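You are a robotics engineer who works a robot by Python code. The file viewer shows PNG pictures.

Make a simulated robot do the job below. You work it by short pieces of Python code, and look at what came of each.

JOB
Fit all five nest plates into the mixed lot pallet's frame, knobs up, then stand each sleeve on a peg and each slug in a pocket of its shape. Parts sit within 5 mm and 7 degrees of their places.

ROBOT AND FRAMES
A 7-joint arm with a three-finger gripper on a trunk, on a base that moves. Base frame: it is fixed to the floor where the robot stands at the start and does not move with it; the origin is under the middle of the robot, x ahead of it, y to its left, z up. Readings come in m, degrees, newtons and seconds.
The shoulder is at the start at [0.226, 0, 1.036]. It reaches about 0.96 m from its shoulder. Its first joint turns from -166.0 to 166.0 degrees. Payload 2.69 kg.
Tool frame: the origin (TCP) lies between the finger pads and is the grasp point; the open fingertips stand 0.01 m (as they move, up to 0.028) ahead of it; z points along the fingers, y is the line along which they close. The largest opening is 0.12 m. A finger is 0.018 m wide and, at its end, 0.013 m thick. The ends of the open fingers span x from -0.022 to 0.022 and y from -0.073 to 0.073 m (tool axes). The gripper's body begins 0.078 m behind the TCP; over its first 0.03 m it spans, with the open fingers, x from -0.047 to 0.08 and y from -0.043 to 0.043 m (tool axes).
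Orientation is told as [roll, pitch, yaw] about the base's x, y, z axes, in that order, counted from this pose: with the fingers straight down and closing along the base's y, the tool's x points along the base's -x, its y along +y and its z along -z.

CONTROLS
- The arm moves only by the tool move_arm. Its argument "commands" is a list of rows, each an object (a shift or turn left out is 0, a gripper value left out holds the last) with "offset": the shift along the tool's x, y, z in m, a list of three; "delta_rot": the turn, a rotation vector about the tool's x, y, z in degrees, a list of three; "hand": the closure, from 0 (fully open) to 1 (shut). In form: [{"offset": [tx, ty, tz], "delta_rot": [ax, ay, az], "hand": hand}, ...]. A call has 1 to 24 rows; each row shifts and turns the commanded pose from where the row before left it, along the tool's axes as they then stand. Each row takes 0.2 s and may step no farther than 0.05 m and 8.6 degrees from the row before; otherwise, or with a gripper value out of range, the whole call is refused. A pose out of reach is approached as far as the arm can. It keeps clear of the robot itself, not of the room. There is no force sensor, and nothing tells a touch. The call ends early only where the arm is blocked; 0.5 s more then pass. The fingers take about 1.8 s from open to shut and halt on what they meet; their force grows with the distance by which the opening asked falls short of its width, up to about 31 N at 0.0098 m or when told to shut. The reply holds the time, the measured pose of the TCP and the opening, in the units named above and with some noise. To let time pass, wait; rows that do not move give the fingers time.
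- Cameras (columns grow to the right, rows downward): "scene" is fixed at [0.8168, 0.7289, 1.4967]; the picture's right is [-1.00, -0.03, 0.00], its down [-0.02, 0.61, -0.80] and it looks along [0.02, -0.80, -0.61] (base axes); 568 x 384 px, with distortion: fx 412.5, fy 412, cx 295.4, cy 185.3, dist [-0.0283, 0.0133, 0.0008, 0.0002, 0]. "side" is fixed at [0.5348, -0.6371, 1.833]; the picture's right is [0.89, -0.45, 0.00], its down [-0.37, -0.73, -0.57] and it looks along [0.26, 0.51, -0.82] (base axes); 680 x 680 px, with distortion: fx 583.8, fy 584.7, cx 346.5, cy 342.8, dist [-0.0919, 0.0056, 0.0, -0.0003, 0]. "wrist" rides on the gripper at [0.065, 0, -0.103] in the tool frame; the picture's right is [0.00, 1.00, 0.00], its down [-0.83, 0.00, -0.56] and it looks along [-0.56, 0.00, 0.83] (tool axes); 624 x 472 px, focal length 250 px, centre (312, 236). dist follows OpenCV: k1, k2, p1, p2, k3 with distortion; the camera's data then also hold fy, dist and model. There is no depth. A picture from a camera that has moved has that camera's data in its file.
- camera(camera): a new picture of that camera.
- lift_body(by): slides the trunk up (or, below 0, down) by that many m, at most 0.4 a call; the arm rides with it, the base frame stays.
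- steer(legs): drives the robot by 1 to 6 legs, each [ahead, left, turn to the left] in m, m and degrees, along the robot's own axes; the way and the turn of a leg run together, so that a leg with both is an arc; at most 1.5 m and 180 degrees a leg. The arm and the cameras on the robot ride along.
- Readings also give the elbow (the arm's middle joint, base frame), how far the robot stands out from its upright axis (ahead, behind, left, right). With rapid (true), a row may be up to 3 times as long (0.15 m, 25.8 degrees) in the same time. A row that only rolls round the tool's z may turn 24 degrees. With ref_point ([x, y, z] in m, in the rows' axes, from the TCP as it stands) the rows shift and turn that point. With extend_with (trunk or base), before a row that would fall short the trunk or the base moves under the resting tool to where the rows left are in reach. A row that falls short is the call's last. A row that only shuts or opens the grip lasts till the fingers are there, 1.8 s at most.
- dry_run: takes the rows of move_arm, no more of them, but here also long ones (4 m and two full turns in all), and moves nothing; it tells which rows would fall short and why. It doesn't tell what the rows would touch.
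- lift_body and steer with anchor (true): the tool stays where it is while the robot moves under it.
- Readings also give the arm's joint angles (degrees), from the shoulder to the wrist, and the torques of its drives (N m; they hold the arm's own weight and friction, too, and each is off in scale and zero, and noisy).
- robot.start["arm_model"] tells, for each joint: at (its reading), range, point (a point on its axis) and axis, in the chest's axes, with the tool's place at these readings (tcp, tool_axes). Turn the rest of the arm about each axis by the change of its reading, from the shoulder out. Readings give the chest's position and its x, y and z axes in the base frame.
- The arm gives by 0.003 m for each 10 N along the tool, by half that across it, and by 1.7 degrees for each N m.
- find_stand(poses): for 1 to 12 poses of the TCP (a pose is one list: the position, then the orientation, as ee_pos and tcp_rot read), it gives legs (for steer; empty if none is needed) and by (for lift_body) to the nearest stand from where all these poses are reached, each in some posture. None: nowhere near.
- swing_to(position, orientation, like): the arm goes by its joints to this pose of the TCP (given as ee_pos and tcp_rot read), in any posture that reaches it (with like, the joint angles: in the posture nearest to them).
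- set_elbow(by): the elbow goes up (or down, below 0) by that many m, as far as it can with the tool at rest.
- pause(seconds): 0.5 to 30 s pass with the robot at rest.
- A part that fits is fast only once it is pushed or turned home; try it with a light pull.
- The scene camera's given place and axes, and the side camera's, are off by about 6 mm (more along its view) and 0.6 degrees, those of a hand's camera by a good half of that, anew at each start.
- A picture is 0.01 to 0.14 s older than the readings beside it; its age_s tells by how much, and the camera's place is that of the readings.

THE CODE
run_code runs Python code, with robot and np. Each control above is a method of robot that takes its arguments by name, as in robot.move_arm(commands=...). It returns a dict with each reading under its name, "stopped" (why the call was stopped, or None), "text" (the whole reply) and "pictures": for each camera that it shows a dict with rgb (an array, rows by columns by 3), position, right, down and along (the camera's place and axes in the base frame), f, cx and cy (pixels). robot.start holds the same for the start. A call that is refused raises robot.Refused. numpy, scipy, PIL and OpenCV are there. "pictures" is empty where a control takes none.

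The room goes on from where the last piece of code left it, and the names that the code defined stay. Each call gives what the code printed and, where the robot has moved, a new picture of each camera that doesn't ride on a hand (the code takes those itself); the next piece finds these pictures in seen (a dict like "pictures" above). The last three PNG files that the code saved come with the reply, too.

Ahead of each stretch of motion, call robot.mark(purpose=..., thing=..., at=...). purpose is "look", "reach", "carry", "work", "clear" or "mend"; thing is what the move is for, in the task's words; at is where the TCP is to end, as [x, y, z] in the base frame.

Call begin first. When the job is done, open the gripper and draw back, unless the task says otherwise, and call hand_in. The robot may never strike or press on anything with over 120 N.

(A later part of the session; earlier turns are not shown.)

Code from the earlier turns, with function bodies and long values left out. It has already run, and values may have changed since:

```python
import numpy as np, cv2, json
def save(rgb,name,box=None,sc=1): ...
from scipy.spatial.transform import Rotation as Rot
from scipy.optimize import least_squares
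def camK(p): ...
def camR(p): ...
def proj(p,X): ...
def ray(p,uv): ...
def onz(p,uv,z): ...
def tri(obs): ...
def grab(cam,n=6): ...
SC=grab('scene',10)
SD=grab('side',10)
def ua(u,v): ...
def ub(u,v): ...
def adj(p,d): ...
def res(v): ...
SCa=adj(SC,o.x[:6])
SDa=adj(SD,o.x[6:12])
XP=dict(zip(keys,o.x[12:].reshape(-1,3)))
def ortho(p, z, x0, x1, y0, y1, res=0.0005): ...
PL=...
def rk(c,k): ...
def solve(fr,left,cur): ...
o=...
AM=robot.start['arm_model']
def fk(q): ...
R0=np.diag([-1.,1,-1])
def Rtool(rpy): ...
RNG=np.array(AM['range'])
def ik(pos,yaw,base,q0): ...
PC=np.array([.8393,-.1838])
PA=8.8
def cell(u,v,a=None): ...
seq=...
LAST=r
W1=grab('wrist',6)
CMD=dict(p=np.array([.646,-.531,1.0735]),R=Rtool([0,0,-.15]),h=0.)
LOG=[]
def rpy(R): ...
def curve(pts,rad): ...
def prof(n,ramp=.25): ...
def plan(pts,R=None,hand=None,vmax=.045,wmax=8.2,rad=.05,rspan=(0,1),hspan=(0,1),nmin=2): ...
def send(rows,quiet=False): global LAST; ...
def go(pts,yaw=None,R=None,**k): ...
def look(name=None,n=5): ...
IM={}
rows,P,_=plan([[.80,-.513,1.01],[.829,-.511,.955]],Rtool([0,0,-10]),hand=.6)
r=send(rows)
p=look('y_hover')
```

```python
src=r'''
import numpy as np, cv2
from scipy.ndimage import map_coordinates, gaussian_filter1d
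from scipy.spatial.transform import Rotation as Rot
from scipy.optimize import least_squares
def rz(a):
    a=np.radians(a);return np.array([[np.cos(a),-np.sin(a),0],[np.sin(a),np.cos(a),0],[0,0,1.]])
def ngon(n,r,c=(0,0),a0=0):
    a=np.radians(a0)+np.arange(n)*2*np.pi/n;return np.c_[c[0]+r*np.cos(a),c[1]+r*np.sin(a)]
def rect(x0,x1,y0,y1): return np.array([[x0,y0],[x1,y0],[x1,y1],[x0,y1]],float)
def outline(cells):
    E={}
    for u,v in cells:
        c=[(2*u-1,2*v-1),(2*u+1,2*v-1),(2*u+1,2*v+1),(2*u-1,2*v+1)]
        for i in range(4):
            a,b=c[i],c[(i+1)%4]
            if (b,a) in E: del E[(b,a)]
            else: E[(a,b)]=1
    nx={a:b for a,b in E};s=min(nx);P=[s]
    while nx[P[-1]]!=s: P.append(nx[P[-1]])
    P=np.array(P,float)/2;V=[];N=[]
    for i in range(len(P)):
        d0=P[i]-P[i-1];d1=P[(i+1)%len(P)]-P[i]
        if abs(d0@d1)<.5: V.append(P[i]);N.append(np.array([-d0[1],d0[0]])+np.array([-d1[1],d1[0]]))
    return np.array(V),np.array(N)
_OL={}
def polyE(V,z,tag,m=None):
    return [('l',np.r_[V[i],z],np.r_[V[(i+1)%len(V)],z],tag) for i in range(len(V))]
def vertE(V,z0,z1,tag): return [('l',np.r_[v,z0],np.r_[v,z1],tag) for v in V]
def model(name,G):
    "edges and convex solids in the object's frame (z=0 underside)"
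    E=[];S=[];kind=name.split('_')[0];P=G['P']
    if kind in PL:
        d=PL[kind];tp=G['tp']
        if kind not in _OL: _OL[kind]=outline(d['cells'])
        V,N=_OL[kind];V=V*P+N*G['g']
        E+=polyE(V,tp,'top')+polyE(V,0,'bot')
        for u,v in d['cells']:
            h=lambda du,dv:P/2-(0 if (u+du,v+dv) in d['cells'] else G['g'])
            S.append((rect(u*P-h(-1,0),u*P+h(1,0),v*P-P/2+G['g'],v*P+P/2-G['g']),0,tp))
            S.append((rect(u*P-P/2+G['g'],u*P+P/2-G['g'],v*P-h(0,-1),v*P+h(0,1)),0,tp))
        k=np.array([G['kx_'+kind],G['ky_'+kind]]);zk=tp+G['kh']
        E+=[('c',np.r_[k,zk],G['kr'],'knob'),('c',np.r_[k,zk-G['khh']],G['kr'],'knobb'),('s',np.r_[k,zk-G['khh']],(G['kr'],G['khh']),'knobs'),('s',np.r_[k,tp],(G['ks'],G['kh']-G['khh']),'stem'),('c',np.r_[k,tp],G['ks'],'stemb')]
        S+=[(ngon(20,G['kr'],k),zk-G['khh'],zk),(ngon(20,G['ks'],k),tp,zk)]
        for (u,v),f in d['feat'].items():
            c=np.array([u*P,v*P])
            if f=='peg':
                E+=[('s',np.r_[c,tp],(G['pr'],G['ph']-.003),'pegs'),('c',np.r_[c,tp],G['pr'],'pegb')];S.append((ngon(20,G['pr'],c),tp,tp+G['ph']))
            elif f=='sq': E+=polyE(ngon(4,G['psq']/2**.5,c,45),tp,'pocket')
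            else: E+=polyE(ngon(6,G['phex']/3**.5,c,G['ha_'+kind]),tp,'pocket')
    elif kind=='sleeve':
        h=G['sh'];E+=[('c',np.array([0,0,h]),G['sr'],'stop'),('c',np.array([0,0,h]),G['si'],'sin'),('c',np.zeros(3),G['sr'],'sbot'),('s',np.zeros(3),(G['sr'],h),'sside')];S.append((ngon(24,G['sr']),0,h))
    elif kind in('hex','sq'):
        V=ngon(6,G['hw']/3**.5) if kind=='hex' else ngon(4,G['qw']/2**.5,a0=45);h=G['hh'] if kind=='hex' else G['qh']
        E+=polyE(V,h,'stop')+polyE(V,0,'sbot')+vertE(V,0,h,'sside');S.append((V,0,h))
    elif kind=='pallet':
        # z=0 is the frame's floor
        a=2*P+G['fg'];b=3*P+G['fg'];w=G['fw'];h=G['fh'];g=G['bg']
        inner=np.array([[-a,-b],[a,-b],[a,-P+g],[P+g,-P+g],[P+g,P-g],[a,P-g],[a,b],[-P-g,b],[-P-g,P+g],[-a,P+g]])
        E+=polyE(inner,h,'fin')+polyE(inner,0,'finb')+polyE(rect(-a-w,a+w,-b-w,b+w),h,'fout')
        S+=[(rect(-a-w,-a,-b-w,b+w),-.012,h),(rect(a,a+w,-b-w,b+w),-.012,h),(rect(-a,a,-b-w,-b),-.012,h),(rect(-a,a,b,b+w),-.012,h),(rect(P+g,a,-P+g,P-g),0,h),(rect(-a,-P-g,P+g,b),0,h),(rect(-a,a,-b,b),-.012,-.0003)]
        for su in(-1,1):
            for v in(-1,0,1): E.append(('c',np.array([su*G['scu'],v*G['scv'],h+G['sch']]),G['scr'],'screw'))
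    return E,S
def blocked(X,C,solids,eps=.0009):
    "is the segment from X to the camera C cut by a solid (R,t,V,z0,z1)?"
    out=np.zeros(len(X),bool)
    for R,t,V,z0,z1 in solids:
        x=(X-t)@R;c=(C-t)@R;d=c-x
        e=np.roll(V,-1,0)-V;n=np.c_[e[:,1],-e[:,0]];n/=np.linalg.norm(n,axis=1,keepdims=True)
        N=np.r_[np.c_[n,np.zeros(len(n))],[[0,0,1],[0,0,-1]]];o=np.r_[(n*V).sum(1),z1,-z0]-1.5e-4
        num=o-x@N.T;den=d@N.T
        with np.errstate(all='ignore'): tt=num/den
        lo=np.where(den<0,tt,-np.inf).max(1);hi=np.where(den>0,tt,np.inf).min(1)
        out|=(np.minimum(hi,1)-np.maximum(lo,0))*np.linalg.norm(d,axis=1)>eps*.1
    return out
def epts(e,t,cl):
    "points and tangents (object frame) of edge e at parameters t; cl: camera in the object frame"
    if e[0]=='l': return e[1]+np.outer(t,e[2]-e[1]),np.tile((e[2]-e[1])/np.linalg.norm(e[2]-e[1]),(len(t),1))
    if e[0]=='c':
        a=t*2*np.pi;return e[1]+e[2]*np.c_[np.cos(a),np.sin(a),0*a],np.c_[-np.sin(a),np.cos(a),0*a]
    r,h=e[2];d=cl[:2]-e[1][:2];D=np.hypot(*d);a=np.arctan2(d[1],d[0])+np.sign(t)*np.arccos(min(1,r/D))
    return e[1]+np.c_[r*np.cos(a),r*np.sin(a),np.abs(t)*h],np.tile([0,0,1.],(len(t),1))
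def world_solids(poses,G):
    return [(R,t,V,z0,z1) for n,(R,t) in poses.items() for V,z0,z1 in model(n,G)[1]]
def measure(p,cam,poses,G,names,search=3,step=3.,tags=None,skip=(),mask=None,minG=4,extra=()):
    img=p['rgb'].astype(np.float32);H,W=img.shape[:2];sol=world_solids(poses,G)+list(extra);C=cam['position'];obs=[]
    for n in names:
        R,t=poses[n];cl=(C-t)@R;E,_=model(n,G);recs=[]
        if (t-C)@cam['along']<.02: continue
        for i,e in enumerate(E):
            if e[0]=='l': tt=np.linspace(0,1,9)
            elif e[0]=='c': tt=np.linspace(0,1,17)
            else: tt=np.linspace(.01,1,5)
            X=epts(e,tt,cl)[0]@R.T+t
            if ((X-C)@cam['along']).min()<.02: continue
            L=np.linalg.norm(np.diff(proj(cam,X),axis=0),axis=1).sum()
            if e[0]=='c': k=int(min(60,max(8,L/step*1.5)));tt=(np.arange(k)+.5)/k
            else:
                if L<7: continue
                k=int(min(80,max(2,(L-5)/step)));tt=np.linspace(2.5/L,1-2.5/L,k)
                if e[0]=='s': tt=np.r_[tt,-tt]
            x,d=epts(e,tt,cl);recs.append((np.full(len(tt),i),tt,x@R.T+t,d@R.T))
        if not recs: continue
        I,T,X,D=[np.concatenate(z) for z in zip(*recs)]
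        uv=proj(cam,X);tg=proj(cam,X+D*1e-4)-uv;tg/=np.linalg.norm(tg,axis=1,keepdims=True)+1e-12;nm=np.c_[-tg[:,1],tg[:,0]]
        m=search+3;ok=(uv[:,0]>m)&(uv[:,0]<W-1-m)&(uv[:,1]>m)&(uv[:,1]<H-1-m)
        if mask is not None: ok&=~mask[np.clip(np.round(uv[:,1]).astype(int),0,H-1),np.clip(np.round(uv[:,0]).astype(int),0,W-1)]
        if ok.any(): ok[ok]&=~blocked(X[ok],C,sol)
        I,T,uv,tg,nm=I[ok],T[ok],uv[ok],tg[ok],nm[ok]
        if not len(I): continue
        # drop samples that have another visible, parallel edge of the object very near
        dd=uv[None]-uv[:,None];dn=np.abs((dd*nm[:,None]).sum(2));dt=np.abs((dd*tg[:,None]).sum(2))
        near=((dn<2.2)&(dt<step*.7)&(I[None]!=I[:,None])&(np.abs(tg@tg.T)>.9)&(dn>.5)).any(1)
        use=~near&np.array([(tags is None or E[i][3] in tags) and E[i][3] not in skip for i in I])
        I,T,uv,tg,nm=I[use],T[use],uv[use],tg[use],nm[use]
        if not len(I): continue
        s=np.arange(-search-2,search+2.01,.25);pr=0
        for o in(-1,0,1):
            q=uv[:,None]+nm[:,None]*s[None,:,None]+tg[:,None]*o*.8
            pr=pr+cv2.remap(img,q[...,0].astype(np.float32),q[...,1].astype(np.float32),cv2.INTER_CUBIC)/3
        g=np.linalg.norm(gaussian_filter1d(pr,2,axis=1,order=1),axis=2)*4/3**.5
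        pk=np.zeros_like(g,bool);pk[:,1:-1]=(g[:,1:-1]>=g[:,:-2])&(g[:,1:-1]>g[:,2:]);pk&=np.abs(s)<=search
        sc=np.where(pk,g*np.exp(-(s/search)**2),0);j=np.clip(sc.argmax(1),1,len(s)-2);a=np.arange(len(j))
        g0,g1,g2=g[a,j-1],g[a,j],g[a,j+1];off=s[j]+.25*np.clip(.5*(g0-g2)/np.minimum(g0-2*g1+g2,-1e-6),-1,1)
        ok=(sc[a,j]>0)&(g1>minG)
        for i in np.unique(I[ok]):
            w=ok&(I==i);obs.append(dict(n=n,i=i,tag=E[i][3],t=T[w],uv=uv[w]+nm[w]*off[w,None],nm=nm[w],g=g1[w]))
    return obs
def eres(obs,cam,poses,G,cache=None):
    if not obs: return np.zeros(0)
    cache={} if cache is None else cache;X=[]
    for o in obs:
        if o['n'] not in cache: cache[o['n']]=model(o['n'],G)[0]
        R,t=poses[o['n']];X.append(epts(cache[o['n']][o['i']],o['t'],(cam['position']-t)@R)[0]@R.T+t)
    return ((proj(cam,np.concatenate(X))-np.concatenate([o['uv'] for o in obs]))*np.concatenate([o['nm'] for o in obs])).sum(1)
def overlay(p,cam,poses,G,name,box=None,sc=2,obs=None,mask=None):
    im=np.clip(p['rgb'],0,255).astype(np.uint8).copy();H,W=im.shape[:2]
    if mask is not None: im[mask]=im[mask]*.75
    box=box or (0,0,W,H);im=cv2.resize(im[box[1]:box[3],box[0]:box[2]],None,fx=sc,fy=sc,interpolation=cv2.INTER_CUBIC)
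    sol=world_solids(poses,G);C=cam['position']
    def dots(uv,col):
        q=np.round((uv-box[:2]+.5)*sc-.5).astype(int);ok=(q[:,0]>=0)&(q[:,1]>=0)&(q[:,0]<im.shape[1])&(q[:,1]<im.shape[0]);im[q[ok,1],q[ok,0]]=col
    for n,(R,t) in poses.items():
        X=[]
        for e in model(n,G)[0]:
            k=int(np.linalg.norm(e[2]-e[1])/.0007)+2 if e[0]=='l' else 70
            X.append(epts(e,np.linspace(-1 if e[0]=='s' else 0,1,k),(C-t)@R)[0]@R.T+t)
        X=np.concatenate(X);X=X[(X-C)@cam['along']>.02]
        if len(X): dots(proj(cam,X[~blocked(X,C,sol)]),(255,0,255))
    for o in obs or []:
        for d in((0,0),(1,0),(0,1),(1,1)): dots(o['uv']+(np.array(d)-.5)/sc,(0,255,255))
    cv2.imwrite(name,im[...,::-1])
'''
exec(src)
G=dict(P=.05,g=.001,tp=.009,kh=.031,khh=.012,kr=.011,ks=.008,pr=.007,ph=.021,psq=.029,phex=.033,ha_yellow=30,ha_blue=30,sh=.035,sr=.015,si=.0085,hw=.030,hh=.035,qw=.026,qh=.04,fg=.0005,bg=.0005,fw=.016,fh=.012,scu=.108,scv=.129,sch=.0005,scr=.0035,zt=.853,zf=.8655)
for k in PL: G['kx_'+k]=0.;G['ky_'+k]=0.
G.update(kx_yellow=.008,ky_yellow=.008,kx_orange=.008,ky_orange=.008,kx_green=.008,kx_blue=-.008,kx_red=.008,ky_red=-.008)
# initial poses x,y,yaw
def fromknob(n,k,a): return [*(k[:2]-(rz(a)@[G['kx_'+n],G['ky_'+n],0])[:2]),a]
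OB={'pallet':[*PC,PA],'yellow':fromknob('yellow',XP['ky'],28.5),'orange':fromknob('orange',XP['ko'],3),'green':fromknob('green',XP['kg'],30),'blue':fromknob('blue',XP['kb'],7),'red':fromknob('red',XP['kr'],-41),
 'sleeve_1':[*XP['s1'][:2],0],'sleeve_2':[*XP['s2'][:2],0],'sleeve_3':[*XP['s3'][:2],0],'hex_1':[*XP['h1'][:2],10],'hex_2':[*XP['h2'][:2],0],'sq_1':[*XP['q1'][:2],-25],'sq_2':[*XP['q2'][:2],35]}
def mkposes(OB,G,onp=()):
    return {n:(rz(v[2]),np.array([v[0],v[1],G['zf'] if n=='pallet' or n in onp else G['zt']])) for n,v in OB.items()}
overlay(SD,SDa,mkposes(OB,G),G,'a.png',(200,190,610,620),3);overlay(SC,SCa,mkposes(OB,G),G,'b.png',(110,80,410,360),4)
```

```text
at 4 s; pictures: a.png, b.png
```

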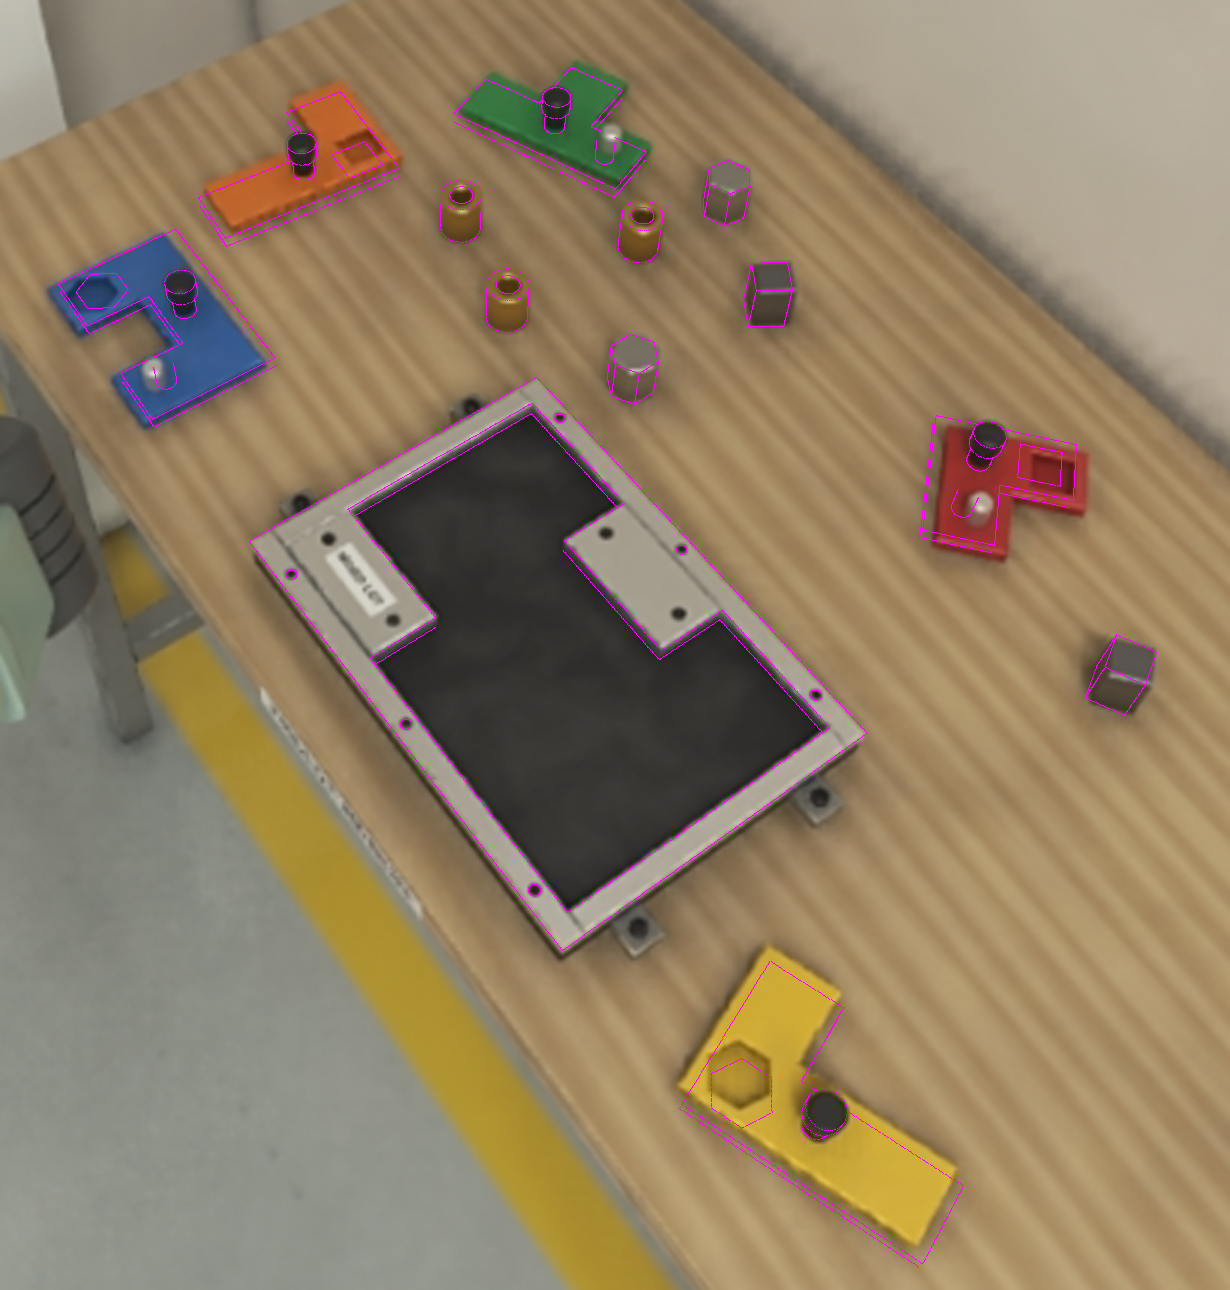

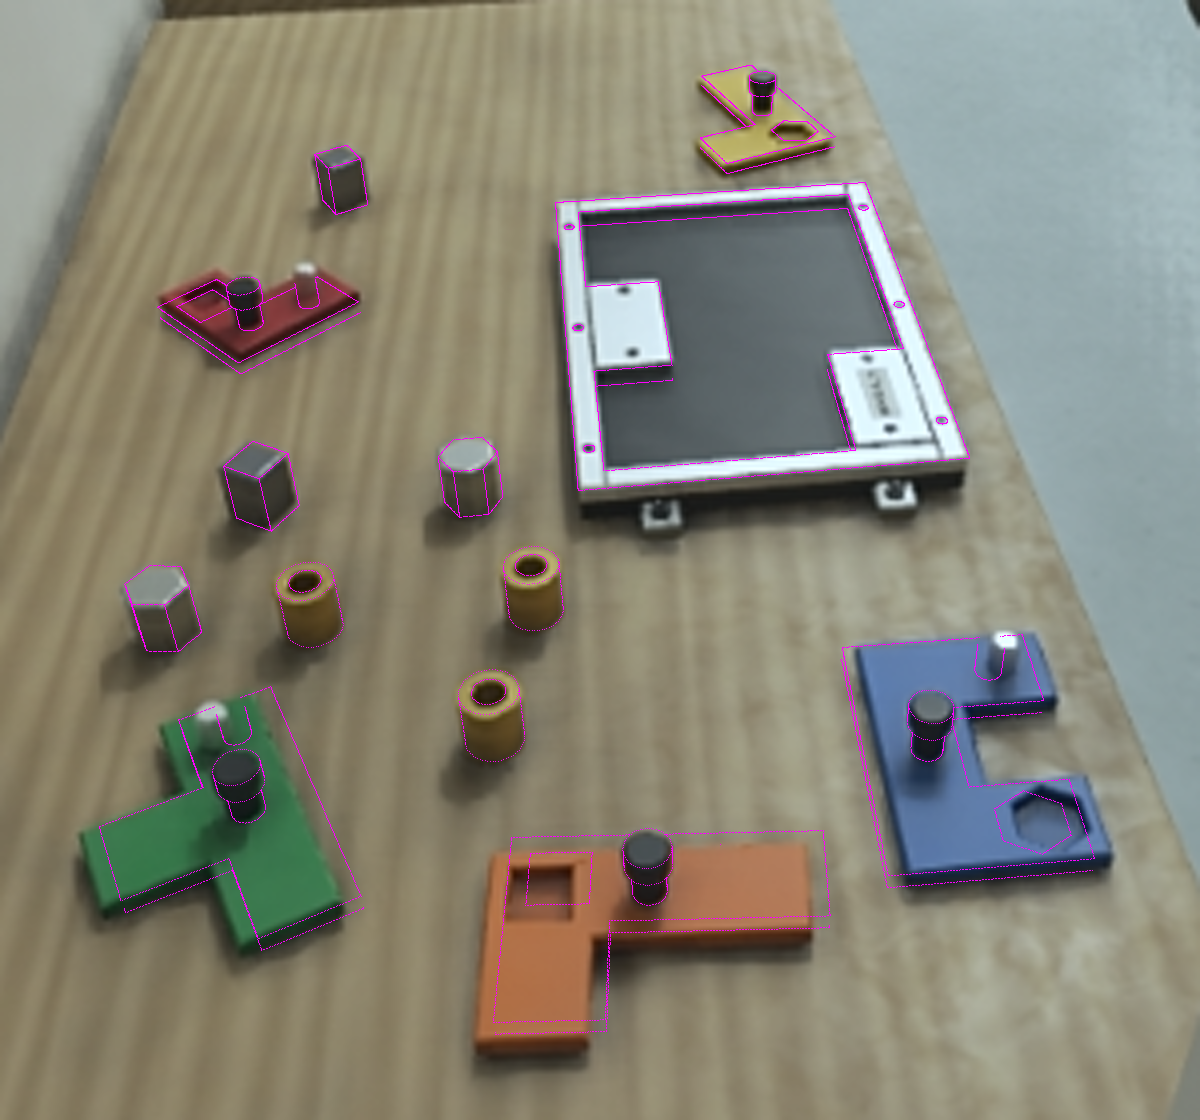

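```python
src2=r'''
from scipy.sparse import lil_matrix
MOUNT_R=np.array([[0,1,0],[-.8309,0,-.5564],[-.5564,0,.8309]]);MOUNT_P=np.array([.065,0,-.103])
# ST: state key -> dict(n=object, on='table'|'floor'|'plate'|'pocket'|'hand', v=array)
def stpose(s,G,tool=None):
    v=s['v']
    if s['on']=='hand':
        R=Rot.from_rotvec([np.radians(v[4]),np.radians(v[5]),0]).as_matrix()@R0.T@rz(v[2])
        return tool[0]@R,tool[1]+tool[0]@np.array([v[0],v[1],v[3]])
    z={'table':G['zt'],'floor':G['zf'],'plate':G['zf']+G['tp'],'pocket':G['zf']+G['tp']-G.get('pd',.006)}[s['on']]
    return rz(v[2]),np.array([v[0],v[1],z])
def viewcam(V,MU):
    p=V['p']
    if V['cam']!='wrist': return adj(p,MU[V['cam']]),None
    d=V['d'];Rt=Rot.from_rotvec(d[3:]).as_matrix()@V['R'];pt=V['t']+d[:3];m=MU['wrist']
    Rc=MOUNT_R@Rot.from_rotvec(m[3:6]).as_matrix().T@Rt.T
    q={k:p[k] for k in('f','cx','cy')};q['position']=pt+Rt@(MOUNT_P+m[:3]);q['right'],q['down'],q['along']=Rc
    return q,(Rt,pt)
def viewposes(V,G,tool): return {ST[k]['n']:stpose(ST[k],G,tool) for k in V['st']}
def remeasure(V,search=3,**k):
    cam,tool=viewcam(V,MU);po=viewposes(V,G,tool)
    V['obs']=measure(V['p'],cam,po,G,[n for n in po if n not in V.get('ign',())],search=search,mask=V.get('mask'),skip=SKIP,**k)
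def bundle(views,states,gk=(),mu=(),sig=.35,nfev=15,verbose=True):
    idx={};x0=[];sc=[]
    def add(key,val,s): idx[key]=slice(len(x0),len(x0)+len(val));x0.extend(val);sc.extend(s)
    for k in gk: add(('g',k),[G[k]],[1 if k.startswith('ha_') else .001])
    for k in mu: add(('m',k),MU[k],[.001]*3+[.002]*3)
    for k in states: add(('s',k),ST[k]['v'],[.001,.001,.5,.001,.5,.5][:len(ST[k]['v'])])
    for k in views:
        if VW[k]['cam']=='wrist': add(('v',k),VW[k]['d'],[.001]*3+[.003]*3)
    x=np.array(x0,float);sc=np.array(sc);xin=x.copy()
    def put(x):
        for (t,k),s in idx.items():
            if t=='g': G[k]=float(x[s][0])
            elif t=='m': MU[k]=x[s].copy()
            elif t=='s': ST[k]['v']=x[s].copy()
            else: VW[k]['d']=x[s].copy()
    def vres(k,cache):
        V=VW[k];cam,tool=viewcam(V,MU);return eres(V['obs'],cam,viewposes(V,G,tool),G,cache)
    def prior(x):
        r=[]
        for (t,k),s in idx.items():
            if t=='g': r.append((x[s]-G0.get(k,xin[s]))/(3 if k.startswith('ha_') else .02 if k in('zt','zf') else .003))
            elif t=='m': r.append(x[s]/(np.array([.0025]*3+[.005]*3) if k=='wrist' else np.array([.005]*3+[.008]*3)))
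            elif t=='s':
                if 'prior' in ST[k]: r.append((x[s]-ST[k]['prior'][0])/ST[k]['prior'][1])
                else: r.append((x[s]-xin[s])/(sc[s]*20))
            else: r.append(x[s]/VW[k].get('sig',np.array([.0006]*3+[.003]*3)))
        return np.concatenate(r)
    def dep(key,k):
        t,kk=key;V=VW[k]
        return t=='g' or (t=='m' and V['cam']==kk) or (t=='s' and kk in V['st']) or (t=='v' and kk==k)
    w0={k:np.concatenate([np.full(len(o['t']),TAGW.get(o['tag'],1)/np.sqrt(1+len(o['t'])/6)) for o in VW[k]['obs']]+[np.zeros(0)])/sig for k in views}
    for it in range(nfev):
        put(x);cache={};r={k:vres(k,cache) for k in views};J={k:np.zeros((len(r[k]),len(x))) for k in views};rp=prior(x);Jp=np.zeros((len(rp),len(x)))
        for key,s in idx.items():
            for j in range(s.start,s.stop):
                y=x.copy();y[j]+=sc[j]*.01;put(y);c2={} if key[0]=='g' else cache
                for k in views:
                    if dep(key,k): J[k][:,j]=(vres(k,c2)-r[k])/.01
                Jp[:,j]=(prior(y)-rp)/.01
        Ja=np.concatenate([J[k] for k in views]);ra=np.concatenate([r[k] for k in views]);wa=np.concatenate([w0[k] for k in views]);dx=np.zeros(len(x))
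        for _ in range(12):
            w=wa**2/(1+((ra+Ja@dx)/(sig*1.5*(2 if _<3 else 1)))**2)
            A=Ja.T@(Ja*w[:,None])+Jp.T@Jp;dx=-np.linalg.solve(A,Ja.T@(w*ra)+Jp.T@rp)
        x=x+dx*sc
        if np.abs(dx).max()<.05 or it>=2: break
    put(x);sd=np.sqrt(np.diag(np.linalg.inv(A)))*sc
    if verbose:
        for k in views:
            r=vres(k,{});print(k,len(r),'med|r| %.2f'%np.median(np.abs(r)) if len(r) else '',*( ['d',np.round(VW[k]['d'][:3]*1000,1),np.round(np.degrees(VW[k]['d'][3:]),2)] if VW[k]['cam']=='wrist' else []))
        if gk: print({k:(round(G[k]*1000,2),round(sd[idx['g',k]][0]*1000,2)) for k in gk})
        for k in mu: print(k,np.round(MU[k][:3]*1000,1),np.round(np.degrees(MU[k][3:]),2),'sd',np.round(sd[idx['m',k]][:3]*1000,1))
        for k in states: print(k,ST[k]['v'],'sd',sd[idx['s',k]])
    return {k:sd[s] for k,s in idx.items()}
def show(k,name,box=None,sc=2,obs=True):
    V=VW[k];cam,tool=viewcam(V,MU);overlay(V['p'],cam,viewposes(V,G,tool),G,name,box,sc,V.get('obs') if obs else None,V.get('mask'))
def camtool(p):
    Rt=camR(p).T@np.linalg.inv(MOUNT_R).T;u,_,vt=np.linalg.svd(Rt);Rt=u@vt;return Rt,p['position']-Rt@MOUNT_P
def addwrist(k,p,st,mask=None):
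    # prior of the tool pose: mean of the commanded and the measured one
    Rr=Rtool(p['read']['tcp_rot']);tr=np.array(p['read']['ee_pos'])
    VW[k]=dict(cam='wrist',p=p,st=list(st),R=Rr,t=(tr+p['cmd']['p'])/2,d=np.zeros(6),mask=mask)
'''
exec(src2)
for k in PL: G['kx_'+k]=0.;G['ky_'+k]=0.
G.update(zt=.8545,zf=.8675,fh=.010,tp=.008,kh=.030,ha_yellow=30,ha_blue=30,fw=.015);G0=dict(G)
ST={}
for n,k in dict(yellow='ky',orange='ko',green='kg',blue='kb',red='kr').items(): OB[n][:2]=XP[k][:2]
OB['hex_1'][2]=0;OB['hex_2'][2]=-8;OB['sq_2'][2]=42
for n,v in OB.items(): ST[n]=dict(n=n,on='floor' if n=='pallet' else 'table',v=np.array(v,float))
MU=dict(scene=o.x[:6].copy(),side=o.x[6:12].copy(),wrist=np.zeros(6))
VW={'sc0':dict(cam='scene',p=SC,st=list(ST)),'sd0':dict(cam='side',p=SD,st=list(ST))}
SKIP=('finb','stemb','pegb','knobb');TAGW=dict(bot=.5,sbot=.5,screw=1)
for sr in(3,2,1.5):
    for k in VW: remeasure(VW[k],sr,step=2)
    bundle(list(VW),list(ST),gk=['g','tp','kh','kr','ks','pr','psq','phex','sh','sr','si','hw','hh','qw','qh','fg','bg','fw','scu','scv','scr','zt','zf'],mu=['scene','side'],verbose=sr<2)
show('sd0','a.png',(200,190,610,620),3,False);show('sc0','b.png',(110,80,410,360),4,False)
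```

```text
Traceback (most recent call last):
  File "code11", line 93, in <module>
    MU=dict(scene=o.x[:6].copy(),side=o.x[6:12].copy(),wrist=np.zeros(6))
                  ^^^
AttributeError: 'tuple' object has no attribute 'x'
at 4 s; pictures: none, as the robot has not moved
```

```python
MU=dict(scene=np.array([-0.0008,0.0003,0.0005,0.0098,0.0014,-0.0032]),side=np.array([0.0008,-0.0003,-0.0005,0.003,-0.0046,0.0008]),wrist=np.zeros(6))
VW={'sc0':dict(cam='scene',p=SC,st=list(ST)),'sd0':dict(cam='side',p=SD,st=list(ST))}
SKIP=('finb','stemb','pegb','knobb');TAGW=dict(bot=.5,sbot=.5,screw=1)
import time;t0=time.time()
for sr in(3,2,1.5):
    for k in VW: remeasure(VW[k],sr,step=2)
    bundle(list(VW),list(ST),gk=['g','tp','kh','kr','ks','pr','psq','phex','sh','sr','si','hw','hh','qw','qh','fg','bg','fw','scu','scv','scr','zt','zf'],mu=['scene','side'],verbose=sr<2)
print(time.time()-t0)
show('sd0','a.png',(200,190,610,620),3,False);show('sc0','b.png',(110,80,410,360),4,False)
```

```text
sc0 1123 med|r| 0.19
sd0 1360 med|r| 0.19
{'g': (1.01, np.float64(0.09)), 'tp': (10.17, np.float64(0.32)), 'kh': (29.24, np.float64(0.29)), 'kr': (11.05, np.float64(0.15)), 'ks': (8.0, np.float64(3.0)), 'pr': (7.0, np.float64(3.0)), 'psq': (29.9, np.float64(0.33)), 'phex': (34.55, np.float64(0.28)), 'sh': (32.33, np.float64(0.37)), 'sr': (15.9, np.float64(0.14)), 'si': (8.45, np.float64(0.18)), 'hw': (31.9, np.float64(0.3)), 'hh': (33.99, np.float64(0.41)), 'qw': (27.76, np.float64(0.25)), 'qh': (38.09, np.float64(0.46)), 'fg': (0.03, np.float64(0.22)), 'bg': (0.16, np.float64(0.2)), 'fw': (16.05, np.float64(0.22)), 'scu': (108.12, np.float64(0.26)), 'scv': (129.67, np.float64(0.32)), 'scr': (3.17, np.float64(0.15)), 'zt': (851.92, np.float64(3.67)), 'zf': (866.62, np.float64(3.64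))}
scene [-0.9  1.4 -0.8] [ 0.51  0.03 -0.23] sd [4.  3.2 3.5]
side [ 0.8 -1.4  1. ] [ 0.14 -0.21  0.01] sd [3.9 3.3 3.5]
pallet [ 0.8392 -0.1852  8.6876] sd [0.0031 0.003  0.2196]
yellow [ 0.8288 -0.5139 27.893 ] sd [0.0036 0.0031 0.2746]
orange [0.8698 0.2646 3.6512] sd [0.0031 0.0031 0.2774]
green [ 1.0676  0.2226 30.4568] sd [0.0031 0.0032 0.2838]
blue [0.7363 0.1758 7.5386] sd [0.0031 0.003  0.2877]
red [  1.1742  -0.1907 -40.7975] sd [0.0033 0.0034 0.3731]
sleeve_1 [0.9469 0.0732 0.119 ] sd [ 0.003   0.0031 10.    ]
sleeve_2 [ 1.0676  0.0884 -0.0451] sd [ 0.0031  0.0032 10.    ]
sleeve_3 [0.956  0.1663 0.0235] sd [ 0.0031  0.0031 10.    ]
hex_1 [  0.9967  -0.0211 -15.0673] sd [0.0031 0.0031 1.3594]
hex_2 [1.1467 0.0952 2.5332] sd [0.0031 0.0033 1.4875]
sq_1 [  1.1195  -0.0078 -22.1601] sd [0.0031 0.0033 1.5365]
sq_2 [ 1.1494 -0.3713 45.9873] sd [0.0035 0.0034 1.3523]
3.690155029296875
at 4 s; pictures: a.png, b.png
```

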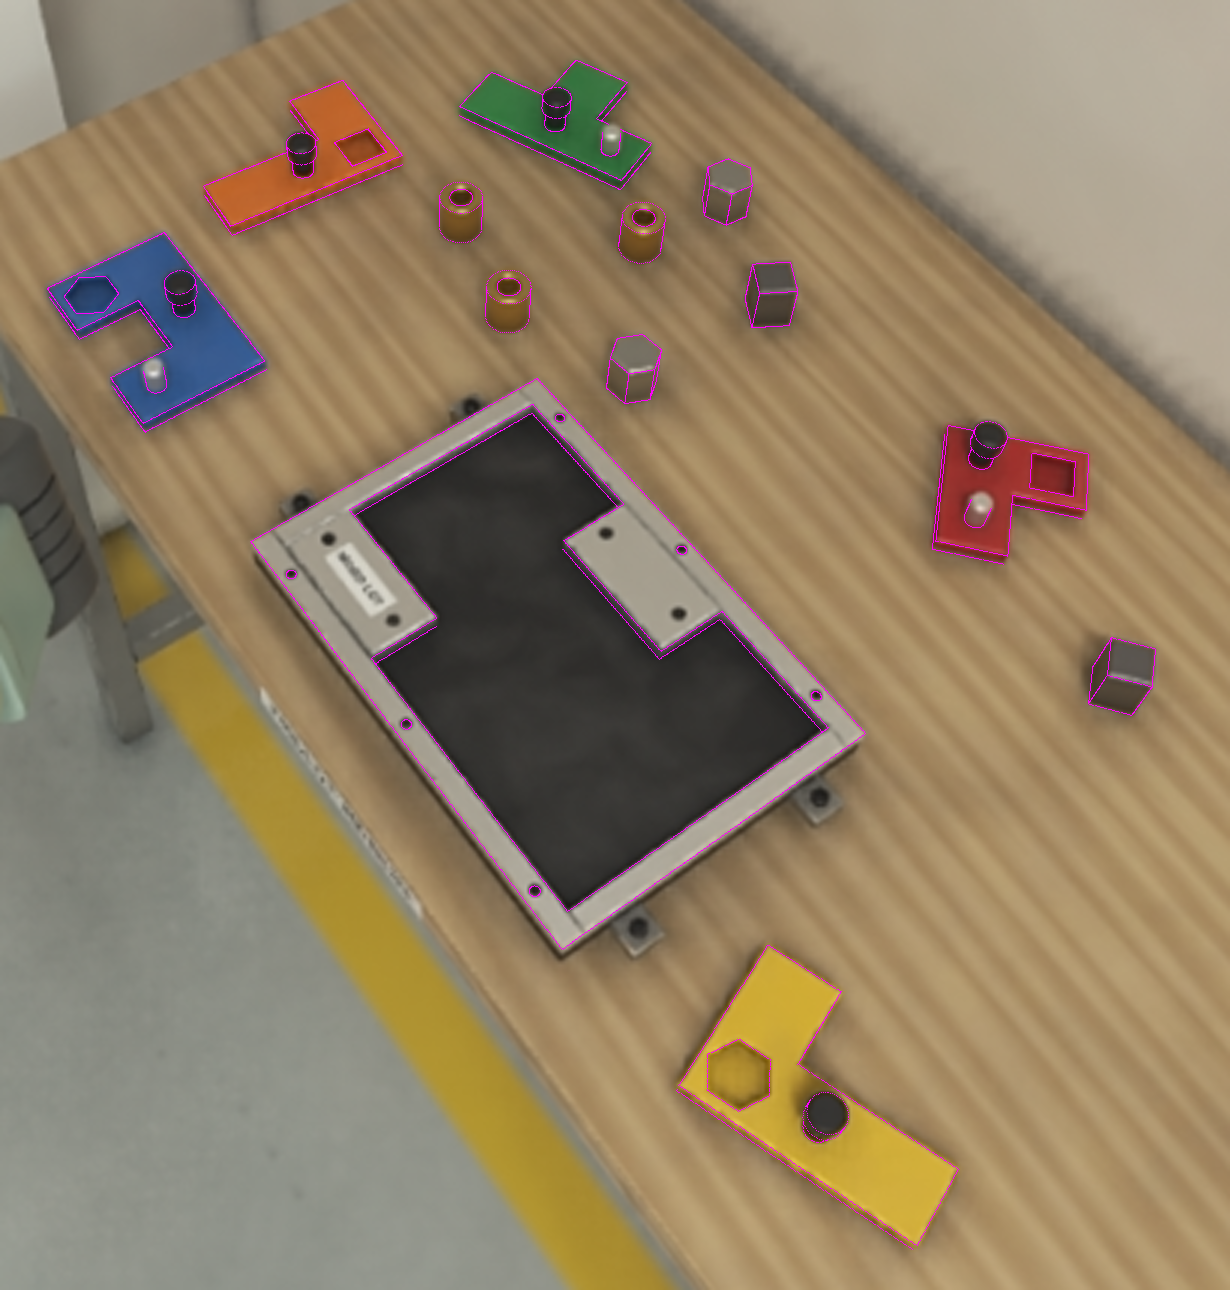

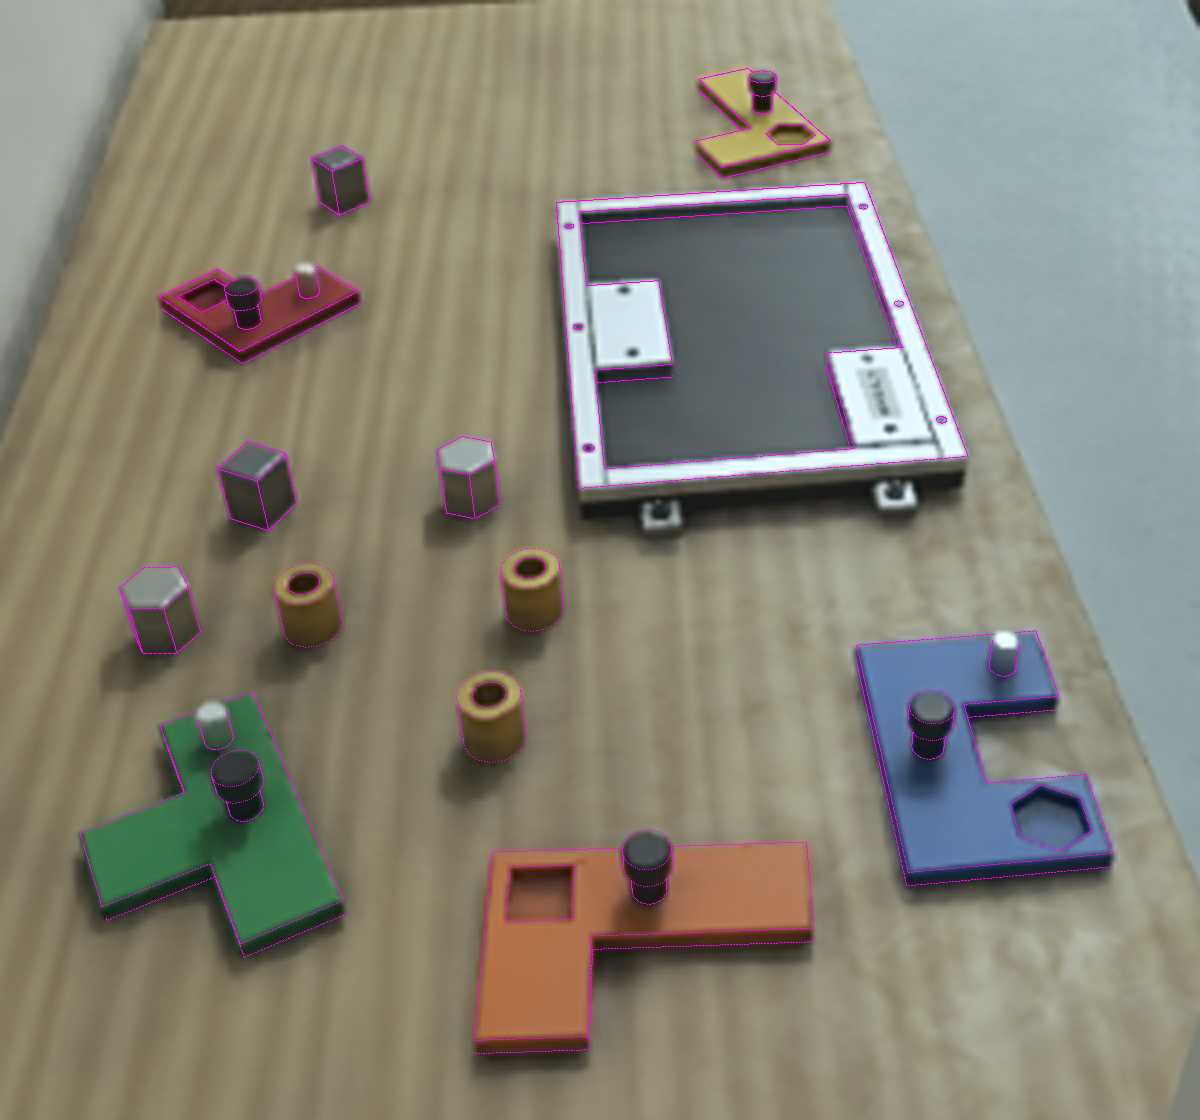

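```python
def gmask(w,dil=4):
    m=np.zeros((472,624),np.uint8);m[374:]=1;m[355:,120:]=1;m[336:,440:550]=1;m[:,:]|=0
    cam=dict(f=250.2,cx=312.,cy=236.,position=MOUNT_P+MU['wrist'][:3]);cam['right'],cam['down'],cam['along']=MOUNT_R@Rot.from_rotvec(MU['wrist'][3:]).as_matrix().T
    tip=.028-.018*np.clip((w-.05)/.07,0,1)**2
    for sg,xs in((-1,(-.009,.009)),(1,(-.022,.022))):
        def bx(y0,y1,z0,z1,e=0): return [[x,sg*y,z] for x in(xs[0]-e,xs[1]+e) for y in(y0,y1) for z in(z0,z1)]
        kn=bx(w/2+.003,w/2+.021,tip-.056,tip-.038,.001)
        for pts in(bx(w/2,w/2+.013,tip-.04,tip),kn,bx(w/2,w/2+.018,tip-.056,tip-.05)+bx(.016,.036,-.072,-.068,.001)):
            cv2.fillConvexPoly(m,cv2.convexHull(np.round(proj(cam,pts)).astype(np.int32)),1)
    return cv2.dilate(m,np.ones((2*dil+1,)*2,np.uint8))>0
base=[k for k in ST]
k2=onz(IM['y_hover'],[(322.5,81)],.891)[0];print(k2)
ST['yellow2']=dict(n='yellow',on='table',v=np.array([k2[0]+.002,k2[1],28.]))
now=[k if k!='yellow' else 'yellow2' for k in base]
addwrist('w1',IM['w1'],base,gmask(.12));addwrist('y_hover',IM['y_hover'],now,gmask(.048))
SD1=grab('side',6);SC1=grab('scene',6)
print(onz(adj(SD1,MU['side']),[(445.3,569.5)],.891))
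show('w1','a.png',obs=False);show('y_hover','b.png',obs=False)
d=np.abs(SD1['rgb']-SD['rgb']).max(2);save(np.dstack([np.clip(d*4,0,255)]*3),'c.png')
```

```text
[ 0.7727 -0.4947  0.891 ]
[[ 0.7789 -0.5037  0.891 ]]
at 4 s; pictures: a.png, b.png, c.png
```

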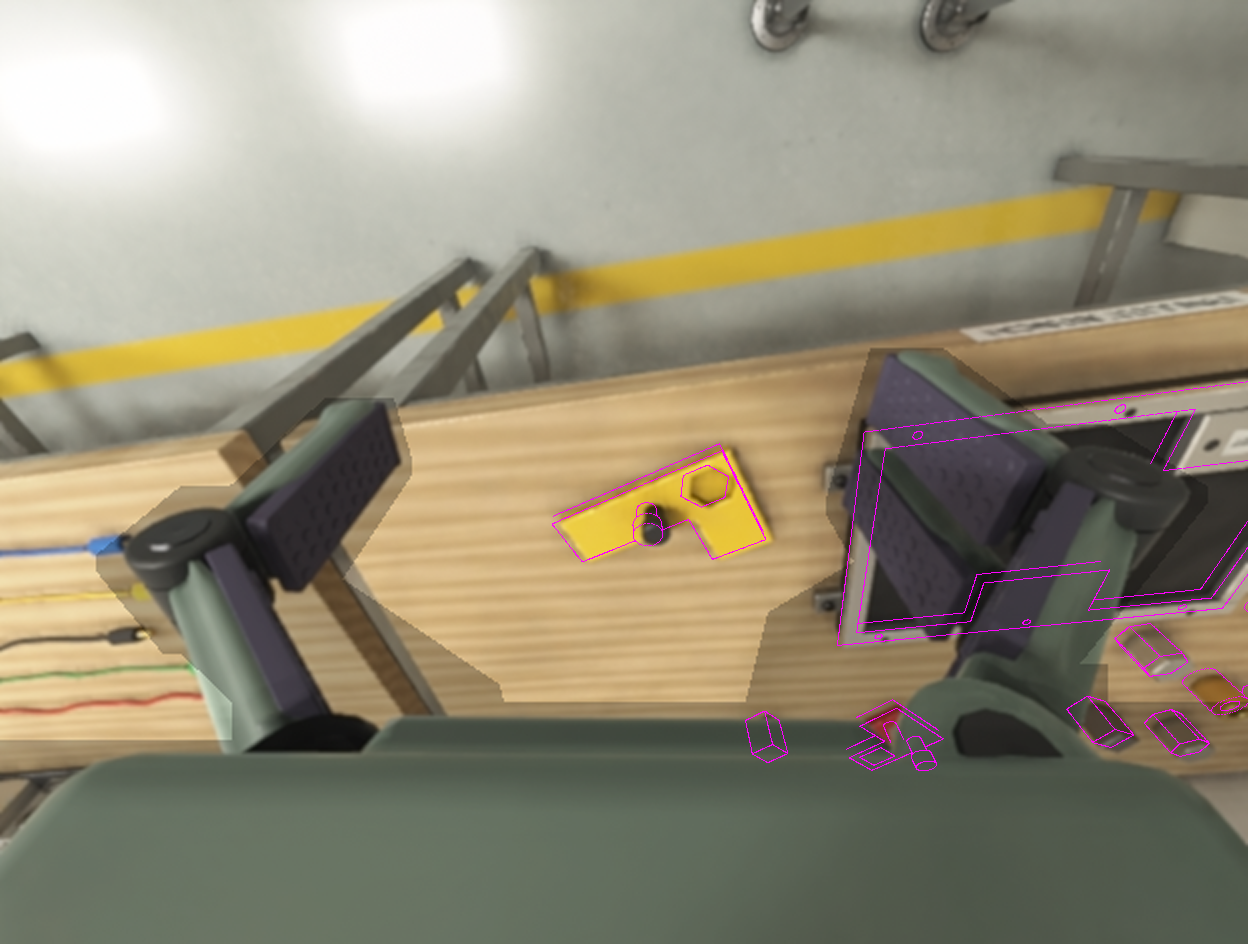

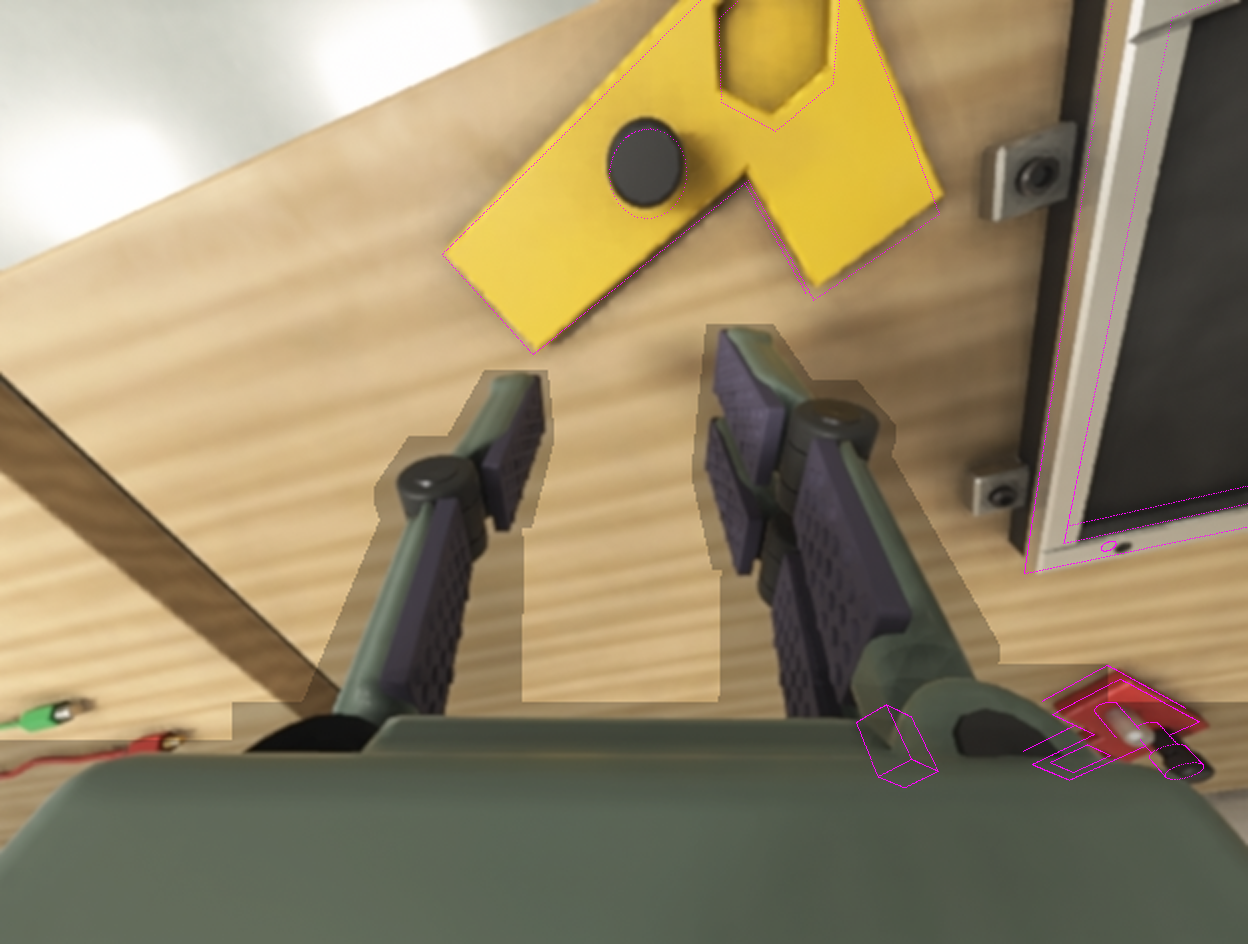

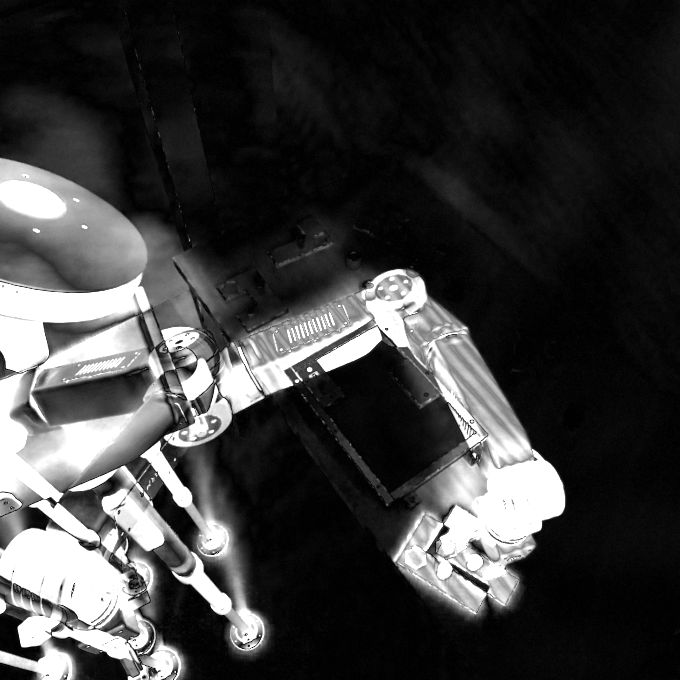

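```python
ST['yellow2']['v']=np.array([.7785,-.5035,29.5])
m=np.ones((680,680),bool);m[505:620,385:500]=False;m[520:560,438:500]=True;m[560:580,478:500]=True
VW['sd1']=dict(cam='side',p=SD1,st=['yellow2'],mask=m)
for sr in(3,2): remeasure(VW['sd1'],sr,step=2);bundle(['sd1'],['yellow2'],verbose=False)
print(ST['yellow2'])
# move the whole fixed-camera solution by a first guess of its offset
sh=np.array([-.004,.008,0])
for k in ST: ST[k]['v'][:2]+=sh[:2]
for c in('scene','side'): MU[c][:3]+=sh
GK=['g','tp','kh','kr','psq','phex','sh','sr','si','hw','hh','qw','qh','fg','bg','fw','scu','scv','scr','zt','zf']
for sr in(6,4,2.5,2):
    for k in('w1','y_hover'): remeasure(VW[k],sr)
    bundle(list(VW),list(ST),gk=GK if sr<3 else ['zt','zf'],mu=['scene','side','wrist'],verbose=sr<=2,sig=.35 if sr<3 else .6)
show('w1','a.png',obs=False);show('y_hover','b.png',obs=True)
```

```text
{'n': 'yellow', 'on': 'table', 'v': array([ 0.7782, -0.5032, 30.1081])}
sc0 1123 med|r| 0.22
sd0 1360 med|r| 0.24
w1 293 med|r| 0.27 d [-2.  -0.1 -1.1] [ 0.06 -0.08 -0.13]
y_hover 510 med|r| 0.34 d [ 2.  -0.2  1.1] [-0.11  0.23  0.27]
sd1 108 med|r| 0.36
{'g': (0.86, np.float64(0.06)), 'tp': (9.96, np.float64(0.28)), 'kh': (29.28, np.float64(0.25)), 'kr': (11.09, np.float64(0.08)), 'psq': (30.01, np.float64(0.33)), 'phex': (33.84, np.float64(0.11)), 'sh': (32.16, np.float64(0.34)), 'sr': (15.91, np.float64(0.14)), 'si': (8.46, np.float64(0.19)), 'hw': (32.26, np.float64(0.27)), 'hh': (33.88, np.float64(0.34)), 'qw': (27.78, np.float64(0.25)), 'qh': (37.77, np.float64(0.43)), 'fg': (0.3, np.float64(0.17)), 'bg': (0.28, np.float64(0.18)), 'fw': (16.52, np.float64(0.13)), 'scu': (108.27, np.float64(0.22)), 'scv': (129.74, np.float64(0.27)), 'scr': (3.19, np.float64(0.13)), 'zt': (852.01, np.float64(2.11)),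 'zf': (866.59, np.float64(2.09))}
scene [-0.5 10.3  0. ] [ 0.51  0.11 -0.37] sd [3.3 2.3 2.2]
side [-4.8  5.7 -0.6] [ 0.22 -0.31 -0.13] sd [2.2 2.1 2.3]
wrist [-1.1  1.6 -0.5] [ 0.22  0.33 -0.42] sd [1.8 1.9 2. ]
pallet [ 0.8368 -0.1778  8.795 ] sd [0.002  0.0019 0.1449]
yellow [ 0.8251 -0.5063 27.7387] sd [0.0019 0.0019 0.1912]
orange [0.8683 0.2727 3.5771] sd [0.0025 0.0021 0.2259]
green [ 1.0662  0.2304 30.3986] sd [0.0024 0.0022 0.2338]
blue [0.7343 0.1839 7.4991] sd [0.0023 0.002  0.238 ]
red [  1.1715  -0.1834 -41.0887] sd [0.0021 0.0022 0.308 ]
sleeve_1 [0.9449 0.081  1.3161] sd [0.0022 0.002  9.846 ]
sleeve_2 [1.0656 0.0962 1.5505] sd [0.0023 0.0021 9.7185]
sleeve_3 [0.9543 0.1742 1.6048] sd [0.0023 0.0021 9.7052]
hex_1 [  0.9944  -0.0136 -16.5613] sd [0.0021 0.002  0.9502]
hex_2 [1.145  0.1028 2.0097] sd [0.0023 0.0022 1.4464]
sq_1 [  1.1176  -0.0003 -22.2806] sd [0.0022 0.0022 1.5265]
sq_2 [ 1.1464 -0.3643 45.7624] sd [0.002  0.0021 1.3413]
yellow2 [ 0.7739 -0.495  30.4369] sd [0.0019 0.0019 0.156 ]
at 4 s; pictures: a.png, b.png
```

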